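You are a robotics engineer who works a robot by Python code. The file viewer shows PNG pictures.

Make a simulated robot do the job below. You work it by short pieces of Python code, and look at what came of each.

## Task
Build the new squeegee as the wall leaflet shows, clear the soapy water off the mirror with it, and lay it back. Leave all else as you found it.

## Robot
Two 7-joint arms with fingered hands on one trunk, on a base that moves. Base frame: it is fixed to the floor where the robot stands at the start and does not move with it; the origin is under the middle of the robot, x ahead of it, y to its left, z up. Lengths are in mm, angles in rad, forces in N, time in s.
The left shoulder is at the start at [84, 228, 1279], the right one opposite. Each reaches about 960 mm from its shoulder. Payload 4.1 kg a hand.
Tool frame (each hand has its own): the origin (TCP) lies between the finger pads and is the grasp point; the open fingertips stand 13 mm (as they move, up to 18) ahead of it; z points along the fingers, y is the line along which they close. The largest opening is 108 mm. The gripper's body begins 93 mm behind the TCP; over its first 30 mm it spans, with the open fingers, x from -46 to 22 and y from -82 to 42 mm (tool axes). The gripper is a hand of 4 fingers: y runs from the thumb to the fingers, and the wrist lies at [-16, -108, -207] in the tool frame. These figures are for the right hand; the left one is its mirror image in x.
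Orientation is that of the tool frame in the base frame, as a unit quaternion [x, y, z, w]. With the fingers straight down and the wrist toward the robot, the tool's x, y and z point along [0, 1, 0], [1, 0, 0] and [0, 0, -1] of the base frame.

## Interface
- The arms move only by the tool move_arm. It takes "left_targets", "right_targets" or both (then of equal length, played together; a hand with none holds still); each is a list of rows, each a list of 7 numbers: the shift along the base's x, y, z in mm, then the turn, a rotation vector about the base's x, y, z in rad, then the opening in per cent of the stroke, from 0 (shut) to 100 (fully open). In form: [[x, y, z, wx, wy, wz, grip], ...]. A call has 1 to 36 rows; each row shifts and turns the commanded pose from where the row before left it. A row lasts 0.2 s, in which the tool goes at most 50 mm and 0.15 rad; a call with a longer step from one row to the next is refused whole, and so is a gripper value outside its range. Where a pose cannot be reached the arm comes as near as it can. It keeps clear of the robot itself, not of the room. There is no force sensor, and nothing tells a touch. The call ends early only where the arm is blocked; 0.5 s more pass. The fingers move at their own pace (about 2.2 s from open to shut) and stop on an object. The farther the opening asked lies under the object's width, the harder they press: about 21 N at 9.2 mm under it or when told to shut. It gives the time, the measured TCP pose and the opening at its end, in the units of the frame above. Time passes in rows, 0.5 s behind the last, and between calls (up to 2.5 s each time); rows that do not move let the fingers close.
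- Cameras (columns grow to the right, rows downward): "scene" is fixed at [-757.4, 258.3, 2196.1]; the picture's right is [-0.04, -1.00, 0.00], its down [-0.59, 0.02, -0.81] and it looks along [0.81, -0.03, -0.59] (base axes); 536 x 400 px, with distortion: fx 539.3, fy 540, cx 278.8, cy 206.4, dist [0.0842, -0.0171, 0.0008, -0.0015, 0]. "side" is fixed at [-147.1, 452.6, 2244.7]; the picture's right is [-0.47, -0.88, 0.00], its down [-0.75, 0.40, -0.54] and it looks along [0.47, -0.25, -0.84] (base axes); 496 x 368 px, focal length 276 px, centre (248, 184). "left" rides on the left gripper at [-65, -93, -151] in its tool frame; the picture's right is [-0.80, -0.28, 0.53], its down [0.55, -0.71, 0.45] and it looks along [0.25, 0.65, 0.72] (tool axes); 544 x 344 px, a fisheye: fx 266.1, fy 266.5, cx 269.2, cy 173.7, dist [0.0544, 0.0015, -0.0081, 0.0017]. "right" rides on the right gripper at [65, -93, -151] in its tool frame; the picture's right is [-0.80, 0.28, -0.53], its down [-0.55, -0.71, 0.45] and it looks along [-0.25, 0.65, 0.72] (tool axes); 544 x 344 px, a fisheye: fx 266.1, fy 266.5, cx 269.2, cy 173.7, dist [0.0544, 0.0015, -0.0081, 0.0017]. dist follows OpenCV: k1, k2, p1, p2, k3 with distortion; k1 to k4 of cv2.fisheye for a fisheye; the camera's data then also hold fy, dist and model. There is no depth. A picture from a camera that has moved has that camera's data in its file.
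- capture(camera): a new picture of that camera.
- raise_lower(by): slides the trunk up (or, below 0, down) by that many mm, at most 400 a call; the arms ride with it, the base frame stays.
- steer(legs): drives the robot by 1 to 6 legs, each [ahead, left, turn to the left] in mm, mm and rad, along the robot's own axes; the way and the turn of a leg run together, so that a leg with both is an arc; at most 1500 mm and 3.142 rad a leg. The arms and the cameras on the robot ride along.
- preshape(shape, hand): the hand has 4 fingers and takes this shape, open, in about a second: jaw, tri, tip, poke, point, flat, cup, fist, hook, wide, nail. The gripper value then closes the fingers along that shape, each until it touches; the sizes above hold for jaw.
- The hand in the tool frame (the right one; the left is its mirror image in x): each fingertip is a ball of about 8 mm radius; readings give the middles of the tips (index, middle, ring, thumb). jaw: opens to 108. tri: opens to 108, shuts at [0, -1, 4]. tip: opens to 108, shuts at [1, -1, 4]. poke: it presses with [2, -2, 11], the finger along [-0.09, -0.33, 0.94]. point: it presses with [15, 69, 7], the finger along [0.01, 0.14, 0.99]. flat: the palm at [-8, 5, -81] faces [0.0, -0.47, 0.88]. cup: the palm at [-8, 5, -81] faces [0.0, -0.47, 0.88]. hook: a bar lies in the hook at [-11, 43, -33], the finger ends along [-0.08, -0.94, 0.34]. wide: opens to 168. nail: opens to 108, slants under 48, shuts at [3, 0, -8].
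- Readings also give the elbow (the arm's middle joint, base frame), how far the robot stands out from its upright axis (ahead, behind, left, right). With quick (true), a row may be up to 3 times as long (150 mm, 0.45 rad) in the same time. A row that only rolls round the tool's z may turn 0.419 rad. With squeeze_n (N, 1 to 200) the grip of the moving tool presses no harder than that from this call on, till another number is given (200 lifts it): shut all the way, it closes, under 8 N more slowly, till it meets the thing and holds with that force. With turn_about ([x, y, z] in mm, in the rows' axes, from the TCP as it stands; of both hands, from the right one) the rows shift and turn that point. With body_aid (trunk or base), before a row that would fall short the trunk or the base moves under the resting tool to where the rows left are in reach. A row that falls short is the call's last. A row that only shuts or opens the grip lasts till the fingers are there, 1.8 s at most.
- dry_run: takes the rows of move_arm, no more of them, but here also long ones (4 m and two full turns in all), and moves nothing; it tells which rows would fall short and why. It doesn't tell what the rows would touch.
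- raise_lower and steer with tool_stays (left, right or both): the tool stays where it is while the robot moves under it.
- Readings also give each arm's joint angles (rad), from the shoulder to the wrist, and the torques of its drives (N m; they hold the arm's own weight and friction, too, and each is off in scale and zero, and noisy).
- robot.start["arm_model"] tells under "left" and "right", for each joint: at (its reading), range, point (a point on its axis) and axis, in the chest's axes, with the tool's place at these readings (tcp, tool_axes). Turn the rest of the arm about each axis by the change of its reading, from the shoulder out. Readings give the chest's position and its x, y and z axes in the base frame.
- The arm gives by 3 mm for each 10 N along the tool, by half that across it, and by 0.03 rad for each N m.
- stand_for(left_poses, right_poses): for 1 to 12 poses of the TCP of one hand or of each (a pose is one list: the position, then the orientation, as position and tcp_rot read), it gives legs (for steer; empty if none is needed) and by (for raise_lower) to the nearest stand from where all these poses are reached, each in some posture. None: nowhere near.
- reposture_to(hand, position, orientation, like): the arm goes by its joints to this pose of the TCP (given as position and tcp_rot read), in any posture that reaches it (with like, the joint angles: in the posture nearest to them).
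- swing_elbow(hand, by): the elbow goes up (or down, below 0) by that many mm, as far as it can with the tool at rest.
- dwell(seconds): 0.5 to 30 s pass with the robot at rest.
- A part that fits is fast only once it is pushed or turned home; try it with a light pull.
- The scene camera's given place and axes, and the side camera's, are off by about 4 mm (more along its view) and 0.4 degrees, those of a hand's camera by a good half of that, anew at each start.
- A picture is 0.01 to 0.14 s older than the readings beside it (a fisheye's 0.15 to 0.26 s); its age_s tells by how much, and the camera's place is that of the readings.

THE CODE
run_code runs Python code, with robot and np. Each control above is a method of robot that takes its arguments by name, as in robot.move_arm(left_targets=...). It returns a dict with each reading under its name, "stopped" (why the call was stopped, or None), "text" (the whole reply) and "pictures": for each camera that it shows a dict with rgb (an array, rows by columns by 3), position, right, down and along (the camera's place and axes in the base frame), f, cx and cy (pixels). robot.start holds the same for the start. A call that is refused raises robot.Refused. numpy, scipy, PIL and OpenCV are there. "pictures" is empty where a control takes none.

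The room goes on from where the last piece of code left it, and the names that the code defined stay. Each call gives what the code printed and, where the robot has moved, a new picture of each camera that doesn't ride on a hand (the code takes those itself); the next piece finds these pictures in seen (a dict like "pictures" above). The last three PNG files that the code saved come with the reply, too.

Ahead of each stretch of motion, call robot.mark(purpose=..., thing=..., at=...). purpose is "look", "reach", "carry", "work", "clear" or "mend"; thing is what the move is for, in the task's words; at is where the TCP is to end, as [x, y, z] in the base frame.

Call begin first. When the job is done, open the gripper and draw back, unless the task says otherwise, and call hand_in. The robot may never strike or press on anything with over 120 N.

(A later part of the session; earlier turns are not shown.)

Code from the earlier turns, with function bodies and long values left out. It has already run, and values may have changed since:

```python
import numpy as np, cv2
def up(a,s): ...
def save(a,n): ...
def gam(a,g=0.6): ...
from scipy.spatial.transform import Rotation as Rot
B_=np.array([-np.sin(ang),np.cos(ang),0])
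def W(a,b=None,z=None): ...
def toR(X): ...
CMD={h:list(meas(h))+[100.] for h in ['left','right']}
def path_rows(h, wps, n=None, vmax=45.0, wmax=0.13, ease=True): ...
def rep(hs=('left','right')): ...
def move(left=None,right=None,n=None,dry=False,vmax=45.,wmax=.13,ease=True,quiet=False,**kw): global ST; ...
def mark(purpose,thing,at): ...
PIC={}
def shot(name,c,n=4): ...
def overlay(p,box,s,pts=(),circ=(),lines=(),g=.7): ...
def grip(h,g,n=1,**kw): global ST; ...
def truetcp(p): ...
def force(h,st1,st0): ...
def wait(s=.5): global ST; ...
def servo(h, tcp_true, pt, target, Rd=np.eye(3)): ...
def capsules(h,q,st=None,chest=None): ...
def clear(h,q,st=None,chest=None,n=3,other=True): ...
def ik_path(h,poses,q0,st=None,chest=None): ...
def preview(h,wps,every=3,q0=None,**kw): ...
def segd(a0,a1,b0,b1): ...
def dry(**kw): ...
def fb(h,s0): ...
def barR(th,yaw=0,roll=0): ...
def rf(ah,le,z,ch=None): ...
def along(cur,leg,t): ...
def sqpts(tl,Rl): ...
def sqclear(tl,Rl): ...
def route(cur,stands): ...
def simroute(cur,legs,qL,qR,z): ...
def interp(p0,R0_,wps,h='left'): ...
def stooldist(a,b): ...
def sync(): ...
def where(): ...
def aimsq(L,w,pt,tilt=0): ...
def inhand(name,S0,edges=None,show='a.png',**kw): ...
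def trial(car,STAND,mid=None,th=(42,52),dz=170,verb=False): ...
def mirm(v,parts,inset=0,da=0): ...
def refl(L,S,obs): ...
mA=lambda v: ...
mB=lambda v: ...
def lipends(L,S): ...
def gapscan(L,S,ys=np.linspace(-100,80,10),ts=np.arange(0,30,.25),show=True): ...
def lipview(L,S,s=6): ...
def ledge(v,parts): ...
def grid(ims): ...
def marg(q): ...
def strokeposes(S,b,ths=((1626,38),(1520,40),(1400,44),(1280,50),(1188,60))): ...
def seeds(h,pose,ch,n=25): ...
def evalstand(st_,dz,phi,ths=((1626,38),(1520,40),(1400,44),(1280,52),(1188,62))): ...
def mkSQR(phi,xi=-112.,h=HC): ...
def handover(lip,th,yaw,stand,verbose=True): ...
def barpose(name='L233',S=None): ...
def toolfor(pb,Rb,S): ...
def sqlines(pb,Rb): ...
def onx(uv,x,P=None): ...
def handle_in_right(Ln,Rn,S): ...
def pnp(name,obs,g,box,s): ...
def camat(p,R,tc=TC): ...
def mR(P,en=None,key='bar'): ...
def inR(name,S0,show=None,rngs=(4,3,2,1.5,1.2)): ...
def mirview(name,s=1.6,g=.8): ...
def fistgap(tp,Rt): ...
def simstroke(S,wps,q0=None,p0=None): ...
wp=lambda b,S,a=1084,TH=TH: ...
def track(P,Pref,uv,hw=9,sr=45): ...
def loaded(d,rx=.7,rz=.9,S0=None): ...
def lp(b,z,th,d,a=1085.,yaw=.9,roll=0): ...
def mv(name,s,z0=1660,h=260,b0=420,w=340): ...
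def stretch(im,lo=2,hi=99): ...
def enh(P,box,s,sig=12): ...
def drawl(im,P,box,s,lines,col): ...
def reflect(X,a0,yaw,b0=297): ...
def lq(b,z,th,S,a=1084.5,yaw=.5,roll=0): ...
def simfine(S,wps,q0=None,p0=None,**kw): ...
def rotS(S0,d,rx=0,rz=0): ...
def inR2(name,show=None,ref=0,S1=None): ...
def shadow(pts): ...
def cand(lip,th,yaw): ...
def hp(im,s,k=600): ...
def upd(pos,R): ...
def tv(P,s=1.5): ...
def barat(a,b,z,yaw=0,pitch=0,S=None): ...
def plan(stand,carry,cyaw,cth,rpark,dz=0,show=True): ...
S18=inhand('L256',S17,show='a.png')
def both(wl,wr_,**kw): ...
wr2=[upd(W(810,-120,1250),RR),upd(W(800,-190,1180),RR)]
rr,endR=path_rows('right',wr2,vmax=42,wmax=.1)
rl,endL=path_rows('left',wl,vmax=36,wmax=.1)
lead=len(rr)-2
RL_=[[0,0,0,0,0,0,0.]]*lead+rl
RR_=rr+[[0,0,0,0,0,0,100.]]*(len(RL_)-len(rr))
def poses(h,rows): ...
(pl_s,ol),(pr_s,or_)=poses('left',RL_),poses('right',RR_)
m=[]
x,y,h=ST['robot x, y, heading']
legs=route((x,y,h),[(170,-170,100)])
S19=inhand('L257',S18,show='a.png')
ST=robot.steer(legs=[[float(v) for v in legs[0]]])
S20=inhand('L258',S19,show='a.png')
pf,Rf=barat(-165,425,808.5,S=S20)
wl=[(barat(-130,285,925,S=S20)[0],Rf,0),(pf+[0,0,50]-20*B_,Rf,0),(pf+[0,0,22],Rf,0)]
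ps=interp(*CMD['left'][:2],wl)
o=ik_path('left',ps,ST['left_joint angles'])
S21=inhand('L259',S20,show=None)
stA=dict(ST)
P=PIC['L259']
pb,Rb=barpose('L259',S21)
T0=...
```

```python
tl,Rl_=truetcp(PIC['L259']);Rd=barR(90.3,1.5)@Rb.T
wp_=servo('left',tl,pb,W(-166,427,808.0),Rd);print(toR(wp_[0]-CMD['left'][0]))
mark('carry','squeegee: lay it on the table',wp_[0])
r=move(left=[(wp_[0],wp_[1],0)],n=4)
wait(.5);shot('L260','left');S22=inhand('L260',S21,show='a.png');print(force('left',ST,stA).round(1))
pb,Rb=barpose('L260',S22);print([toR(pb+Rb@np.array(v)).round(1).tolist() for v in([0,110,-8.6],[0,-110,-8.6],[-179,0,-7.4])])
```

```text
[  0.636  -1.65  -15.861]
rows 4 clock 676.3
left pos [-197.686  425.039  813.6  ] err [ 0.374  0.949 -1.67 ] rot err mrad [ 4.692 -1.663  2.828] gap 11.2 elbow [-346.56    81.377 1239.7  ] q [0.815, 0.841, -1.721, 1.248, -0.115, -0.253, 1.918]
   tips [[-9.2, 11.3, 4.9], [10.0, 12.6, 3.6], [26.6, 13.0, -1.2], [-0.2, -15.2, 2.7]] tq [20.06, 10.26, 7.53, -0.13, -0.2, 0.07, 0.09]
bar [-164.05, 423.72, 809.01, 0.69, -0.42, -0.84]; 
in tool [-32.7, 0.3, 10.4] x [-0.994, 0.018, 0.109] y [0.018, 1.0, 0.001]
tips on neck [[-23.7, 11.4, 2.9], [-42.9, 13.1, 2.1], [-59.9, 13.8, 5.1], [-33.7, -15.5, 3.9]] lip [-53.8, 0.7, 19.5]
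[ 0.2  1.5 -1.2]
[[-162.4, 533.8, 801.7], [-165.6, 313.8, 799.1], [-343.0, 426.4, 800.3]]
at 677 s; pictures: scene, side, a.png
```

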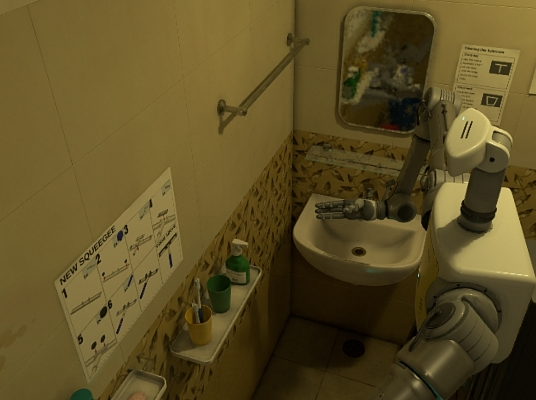

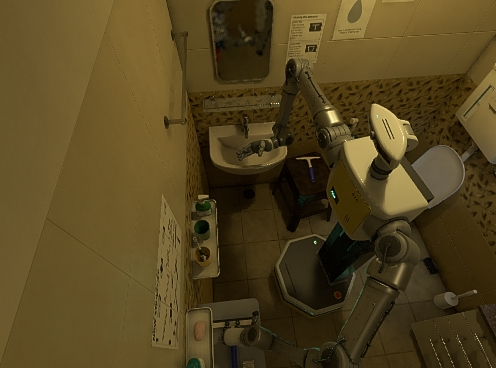

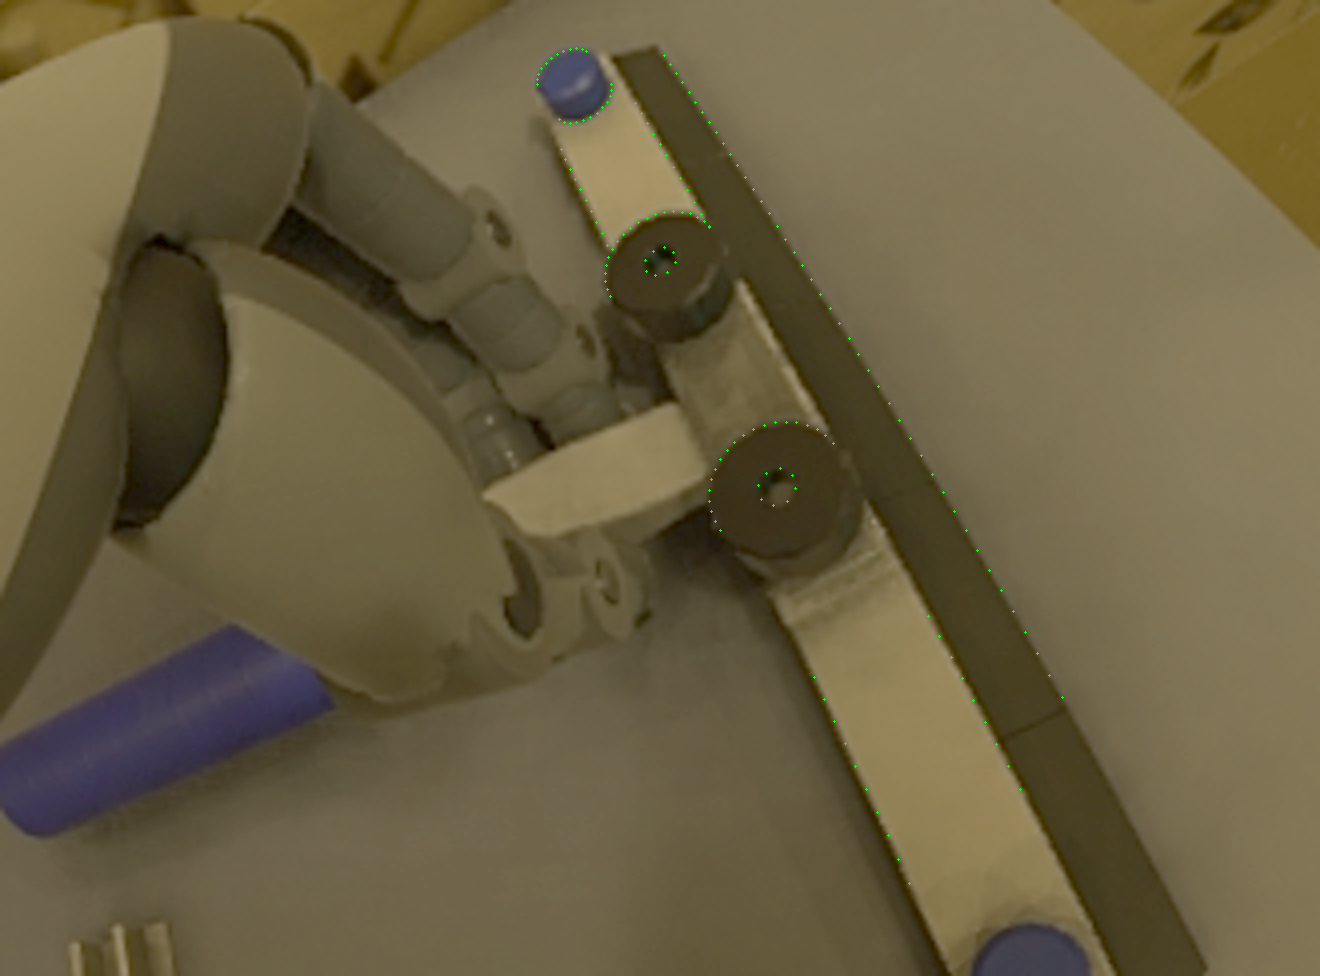

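```python
p,R=CMD['left'][:2];pe=p+[0,0,170]-150*B_
mark('clear','squeegee: let go and draw back',pe)
grip('left',32,1)
wl=[(p+[0,0,35],R,32),(p+[0,0,90]-35*B_,R,100),(pe,R,100)]
o=preview('left',wl,every=2)
r=move(left=wl,vmax=30)
wait(.5);shot('L261','left',8);shot('SD11','side',8);shot('SC9','scene',8);rep(['left'])
save(up(gam(PIC['L261']['rgb']),2.8),'a.png');save(np.vstack([tv(PIC['SD11'],2),tv(PIC['L261'],2)]),'b.png')
```

```text
left pos [-198.507  425.457  814.9  ] err [-0.448  1.367 -0.37 ] rot err mrad [ 7.011 -3.272  2.958] gap 33.6 elbow [-347.169   81.017 1242.5  ] q [0.817, 0.841, -1.721, 1.25, -0.115, -0.253, 1.92]
   tips [[-8.4, 24.8, 3.3], [8.8, 24.7, 4.0], [27.7, 25.6, 0.0], [2.2, -26.1, 3.7]] tq [19.01, 10.08, 6.58, 0.01, -0.1, 0.0, 0.07]
0 [0.86, 0.87, -1.77, 1.3, -0.08, -0.27, 1.92] err 0.000 [-352.   89. 1260.] [(84, 'palm', 'table'), (95, 'palm', 'soapshelf'), (99, 'flange', 'soapshelf')]
2 [0.98, 1.05, -1.86, 1.63, -0.04, -0.4, 1.94] err 0.000 [-391.   74. 1327.] [(68, 'palm', 'soapshelf'), (107, 'flange', 'soapshelf'), (114, 'palm', 'bottle')]
4 [0.99, 1.25, -1.89, 1.94, -0.11, -0.53, 1.94] err 0.000 [-426.   26. 1373.] [(128, 'palm', 'soapshelf'), (160, 'palm', 'bottle'), (179, 'flange', 'soapshelf')]
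6 [0.99, 1.36, -1.91, 2.11, -0.14, -0.58, 1.94] err 0.000 [-440.   -7. 1399.] [(172, 'palm', 'soapshelf'), (200, 'palm', 'bottle'), (225, 'flange', 'soapshelf')]
rows 10 clock 680.8
left pos [-199.195  274.397  983.7  ] err [-1.135  0.307 -1.57 ] rot err mrad [4.448 0.333 0.861] gap 106.7 elbow [-445.627   -8.128 1399.3  ] q [1.009, 1.368, -1.932, 2.114, -0.161, -0.583, 1.962]
   tips [[-8.6, 60.8, 4.1], [10.3, 62.0, 5.1], [27.6, 61.3, 0.4], [7.2, -61.0, 1.6]] tq [14.25, 9.57, 6.29, 2.35, -0.55, 0.01, 0.05]
left pos [-199.124  274.751  983.5  ] err [-1.065  0.661 -1.77 ] rot err mrad [-1.091 -2.696  0.529] gap 106.7 elbow [-440.444   -6.533 1398.   ] q [1.011, 1.367, -1.934, 2.114, -0.157, -0.581, 1.96]
   tips [[-8.6, 60.8, 4.1], [10.3, 62.0, 5.1], [27.6, 61.3, 0.4], [7.2, -61.0, 1.6]] tq [14.21, 10.31, 6.43, 2.39, -0.51, 0.0, 0.06]
at 681 s; pictures: scene, side, a.png, b.png
```

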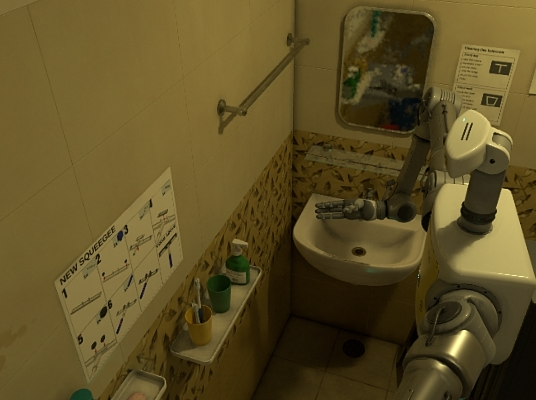

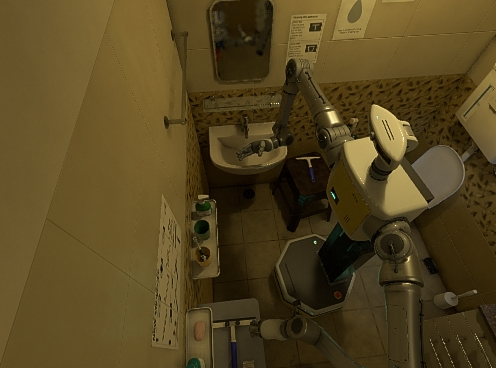

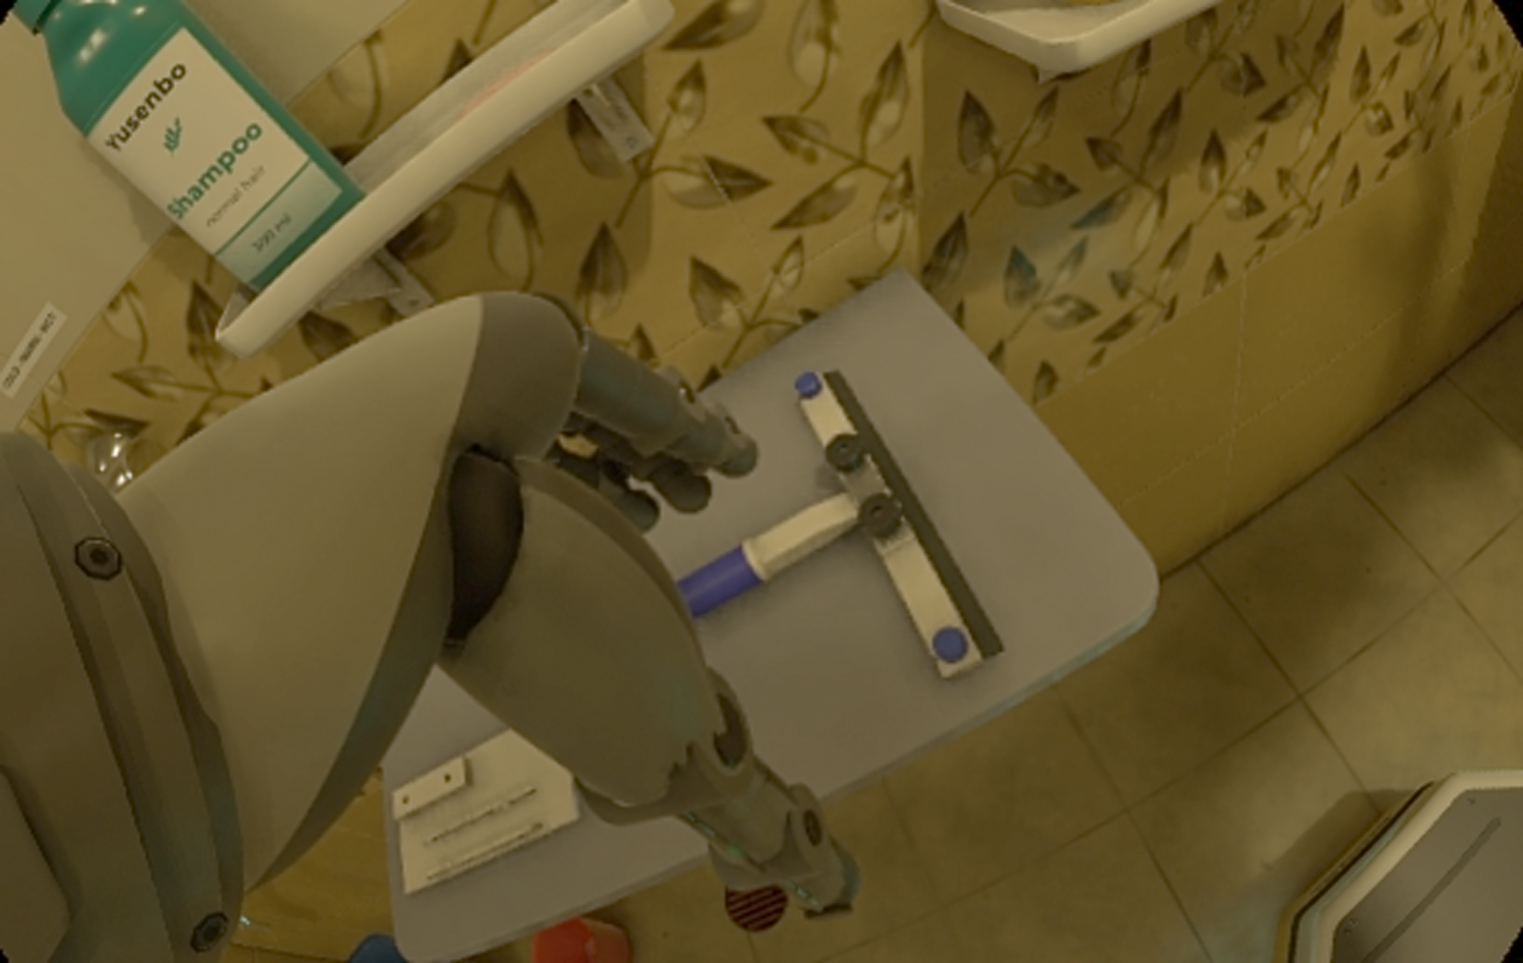

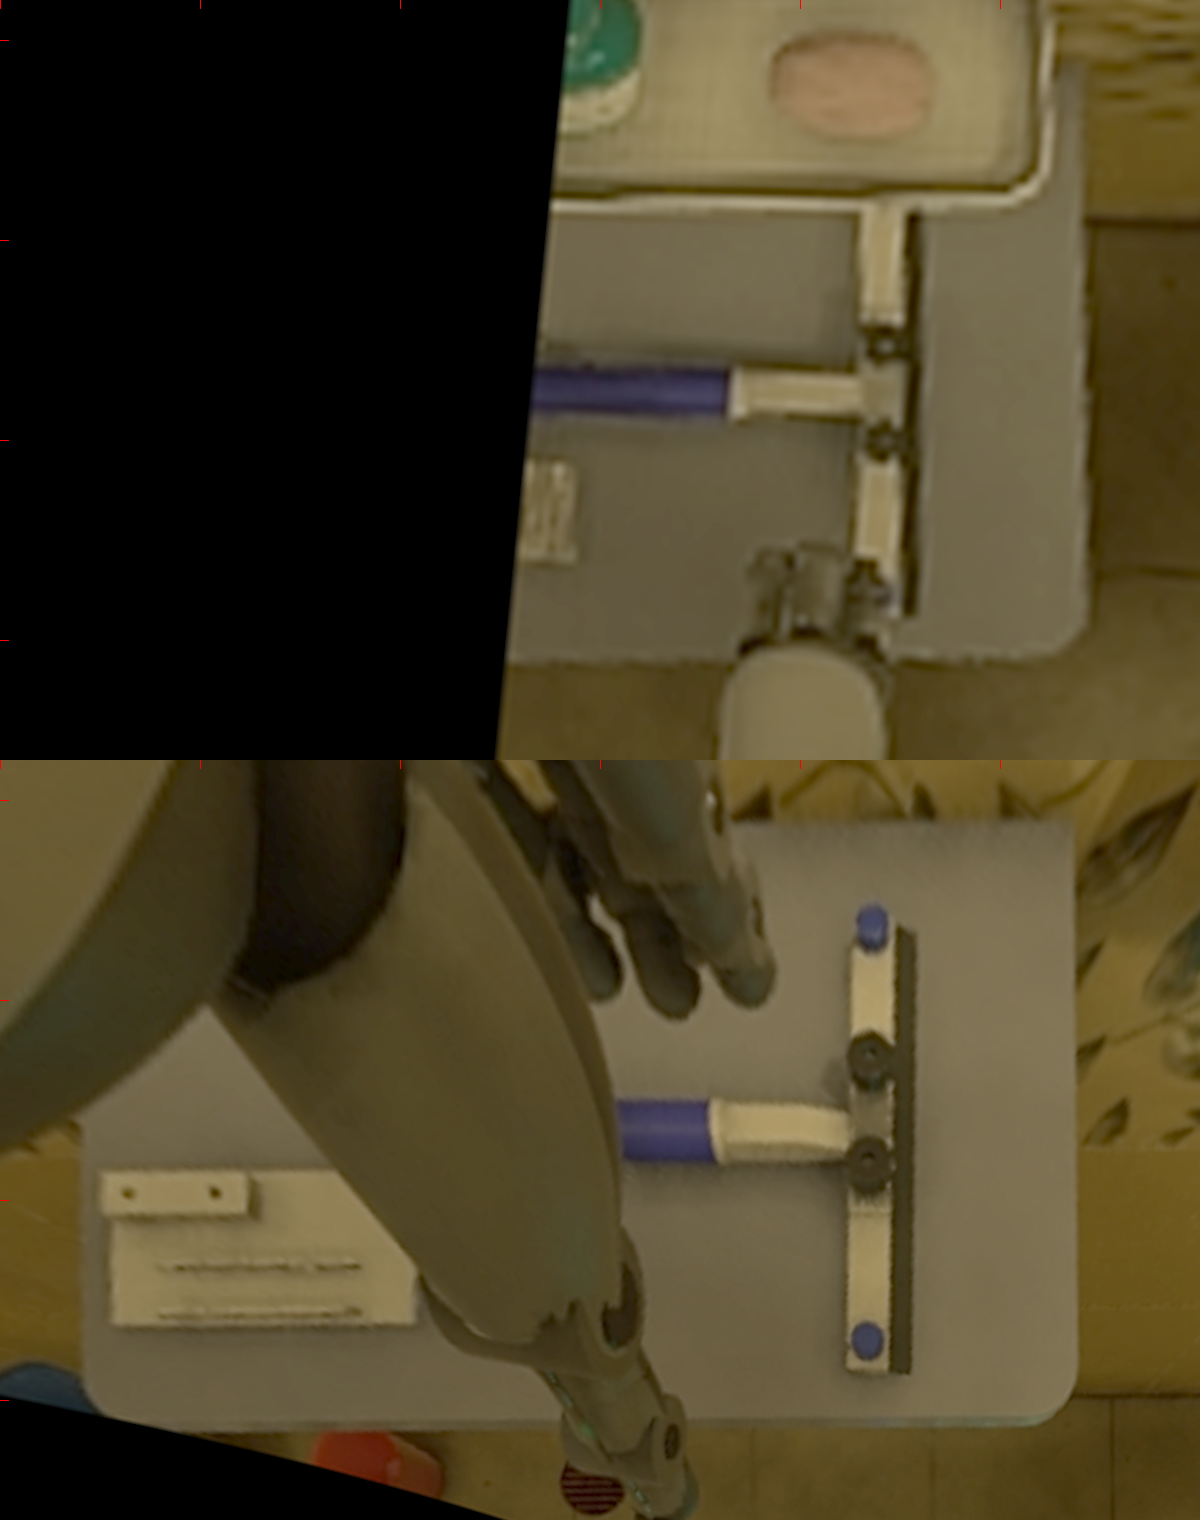

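```python
s0=robot.start['pictures']
save(np.vstack([np.hstack([up(gam(s0['scene']['rgb']),1.8),up(gam(PIC['SC9']['rgb']),1.8)])]),'a.png')
save(np.vstack([np.hstack([up(gam(s0['side']['rgb']),1.9),up(gam(PIC['SD11']['rgb']),1.9)])]),'b.png')
save(np.hstack([stretch(mv(n,1.8,z0=1660,h=500).astype(float)) for n in('SD0','SD11')]),'c.png')
```

```text
at 681 s; pictures: a.png, b.png, c.png
```

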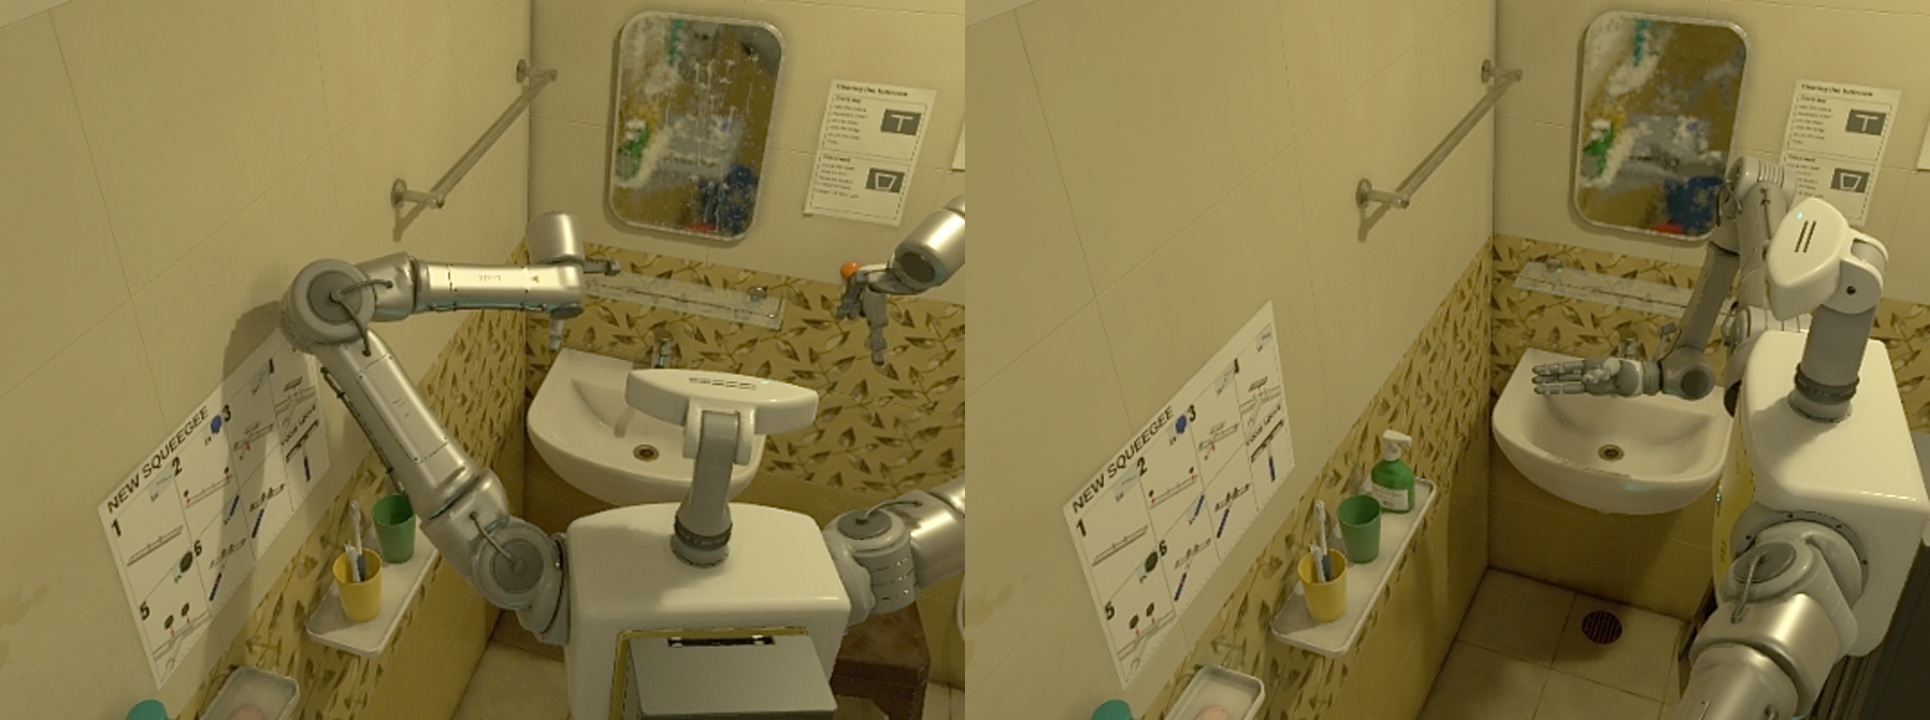

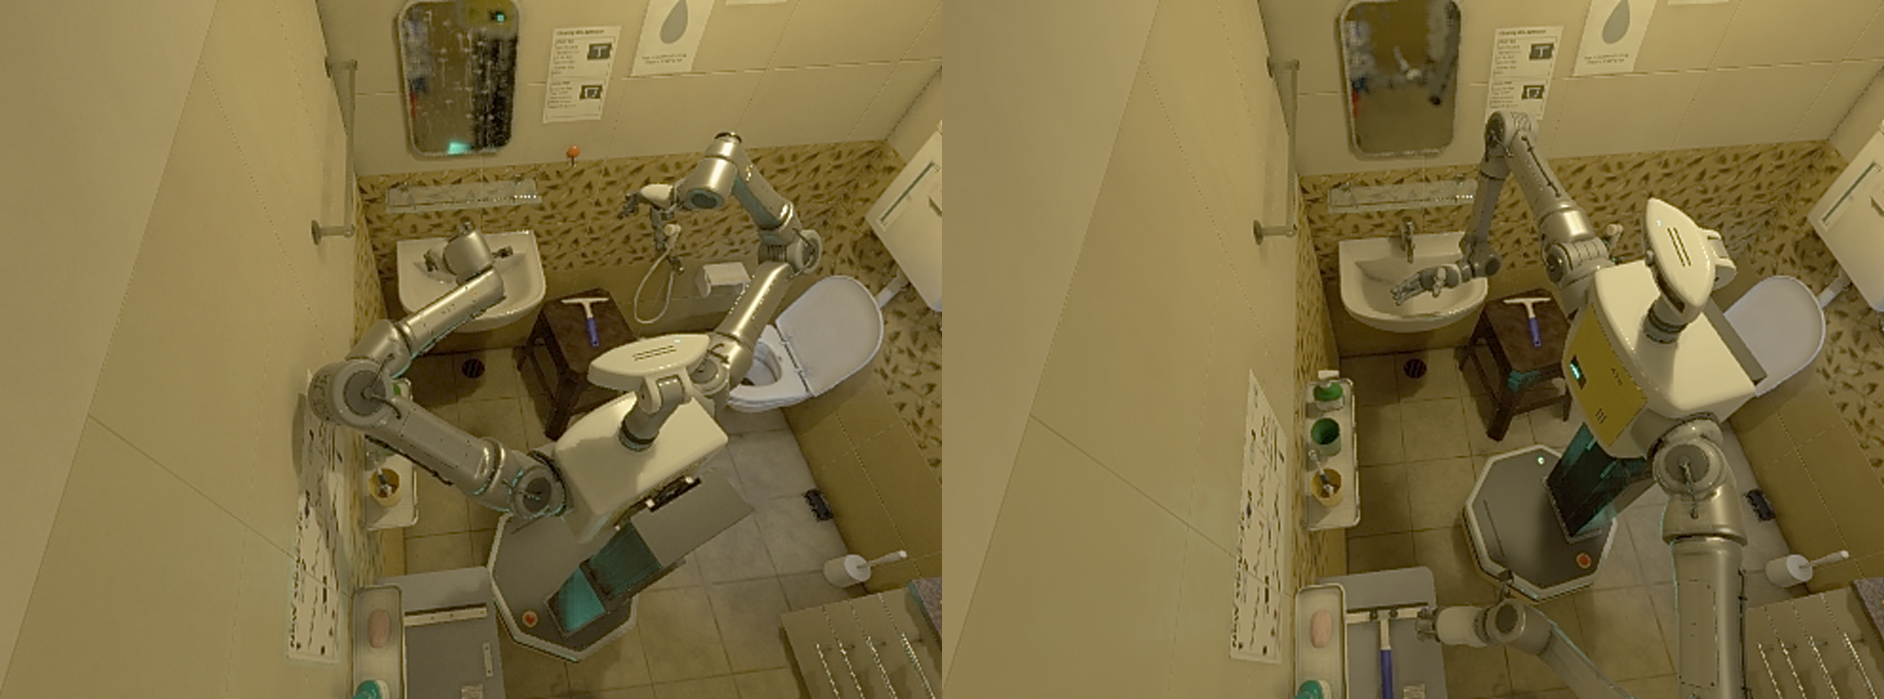

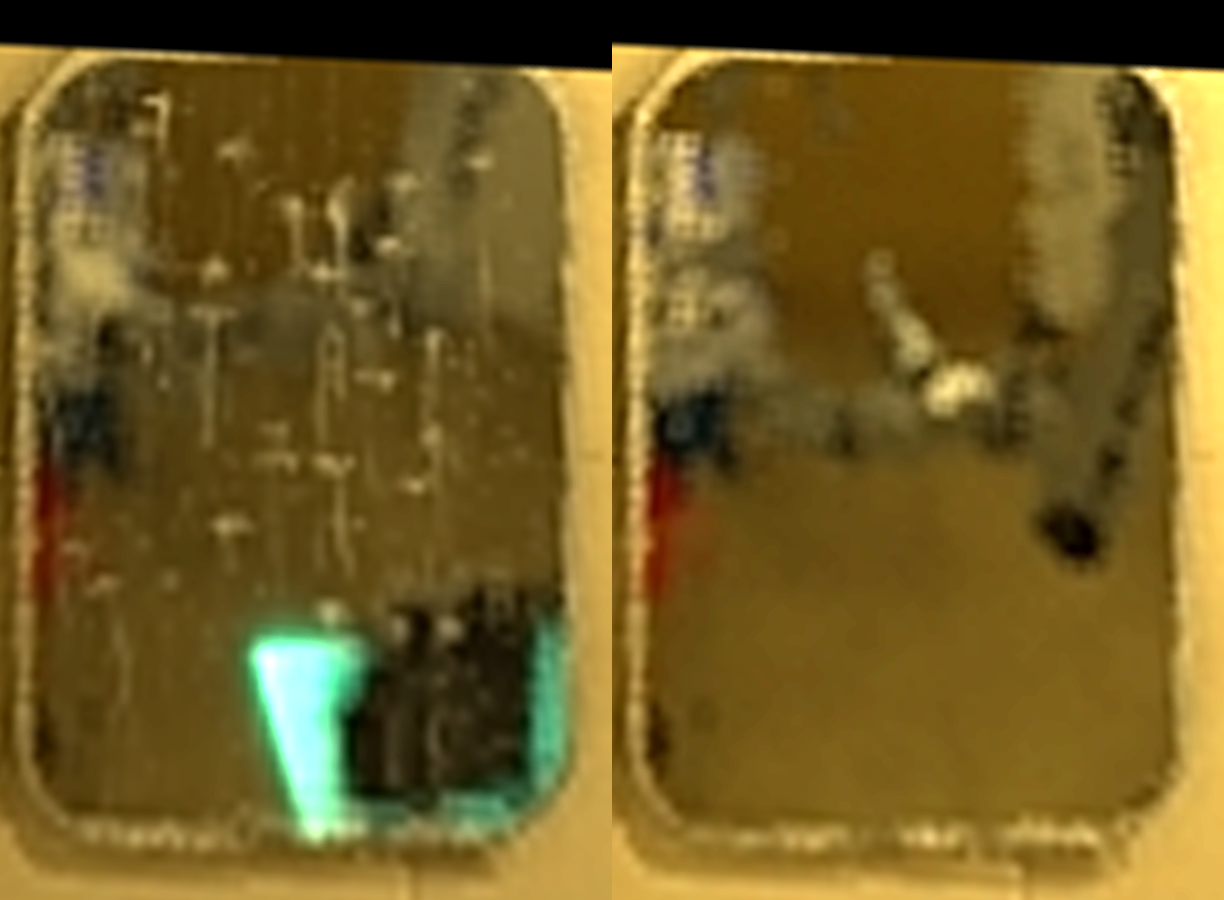

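Request:
hand_in()

```text
Handed in.
```

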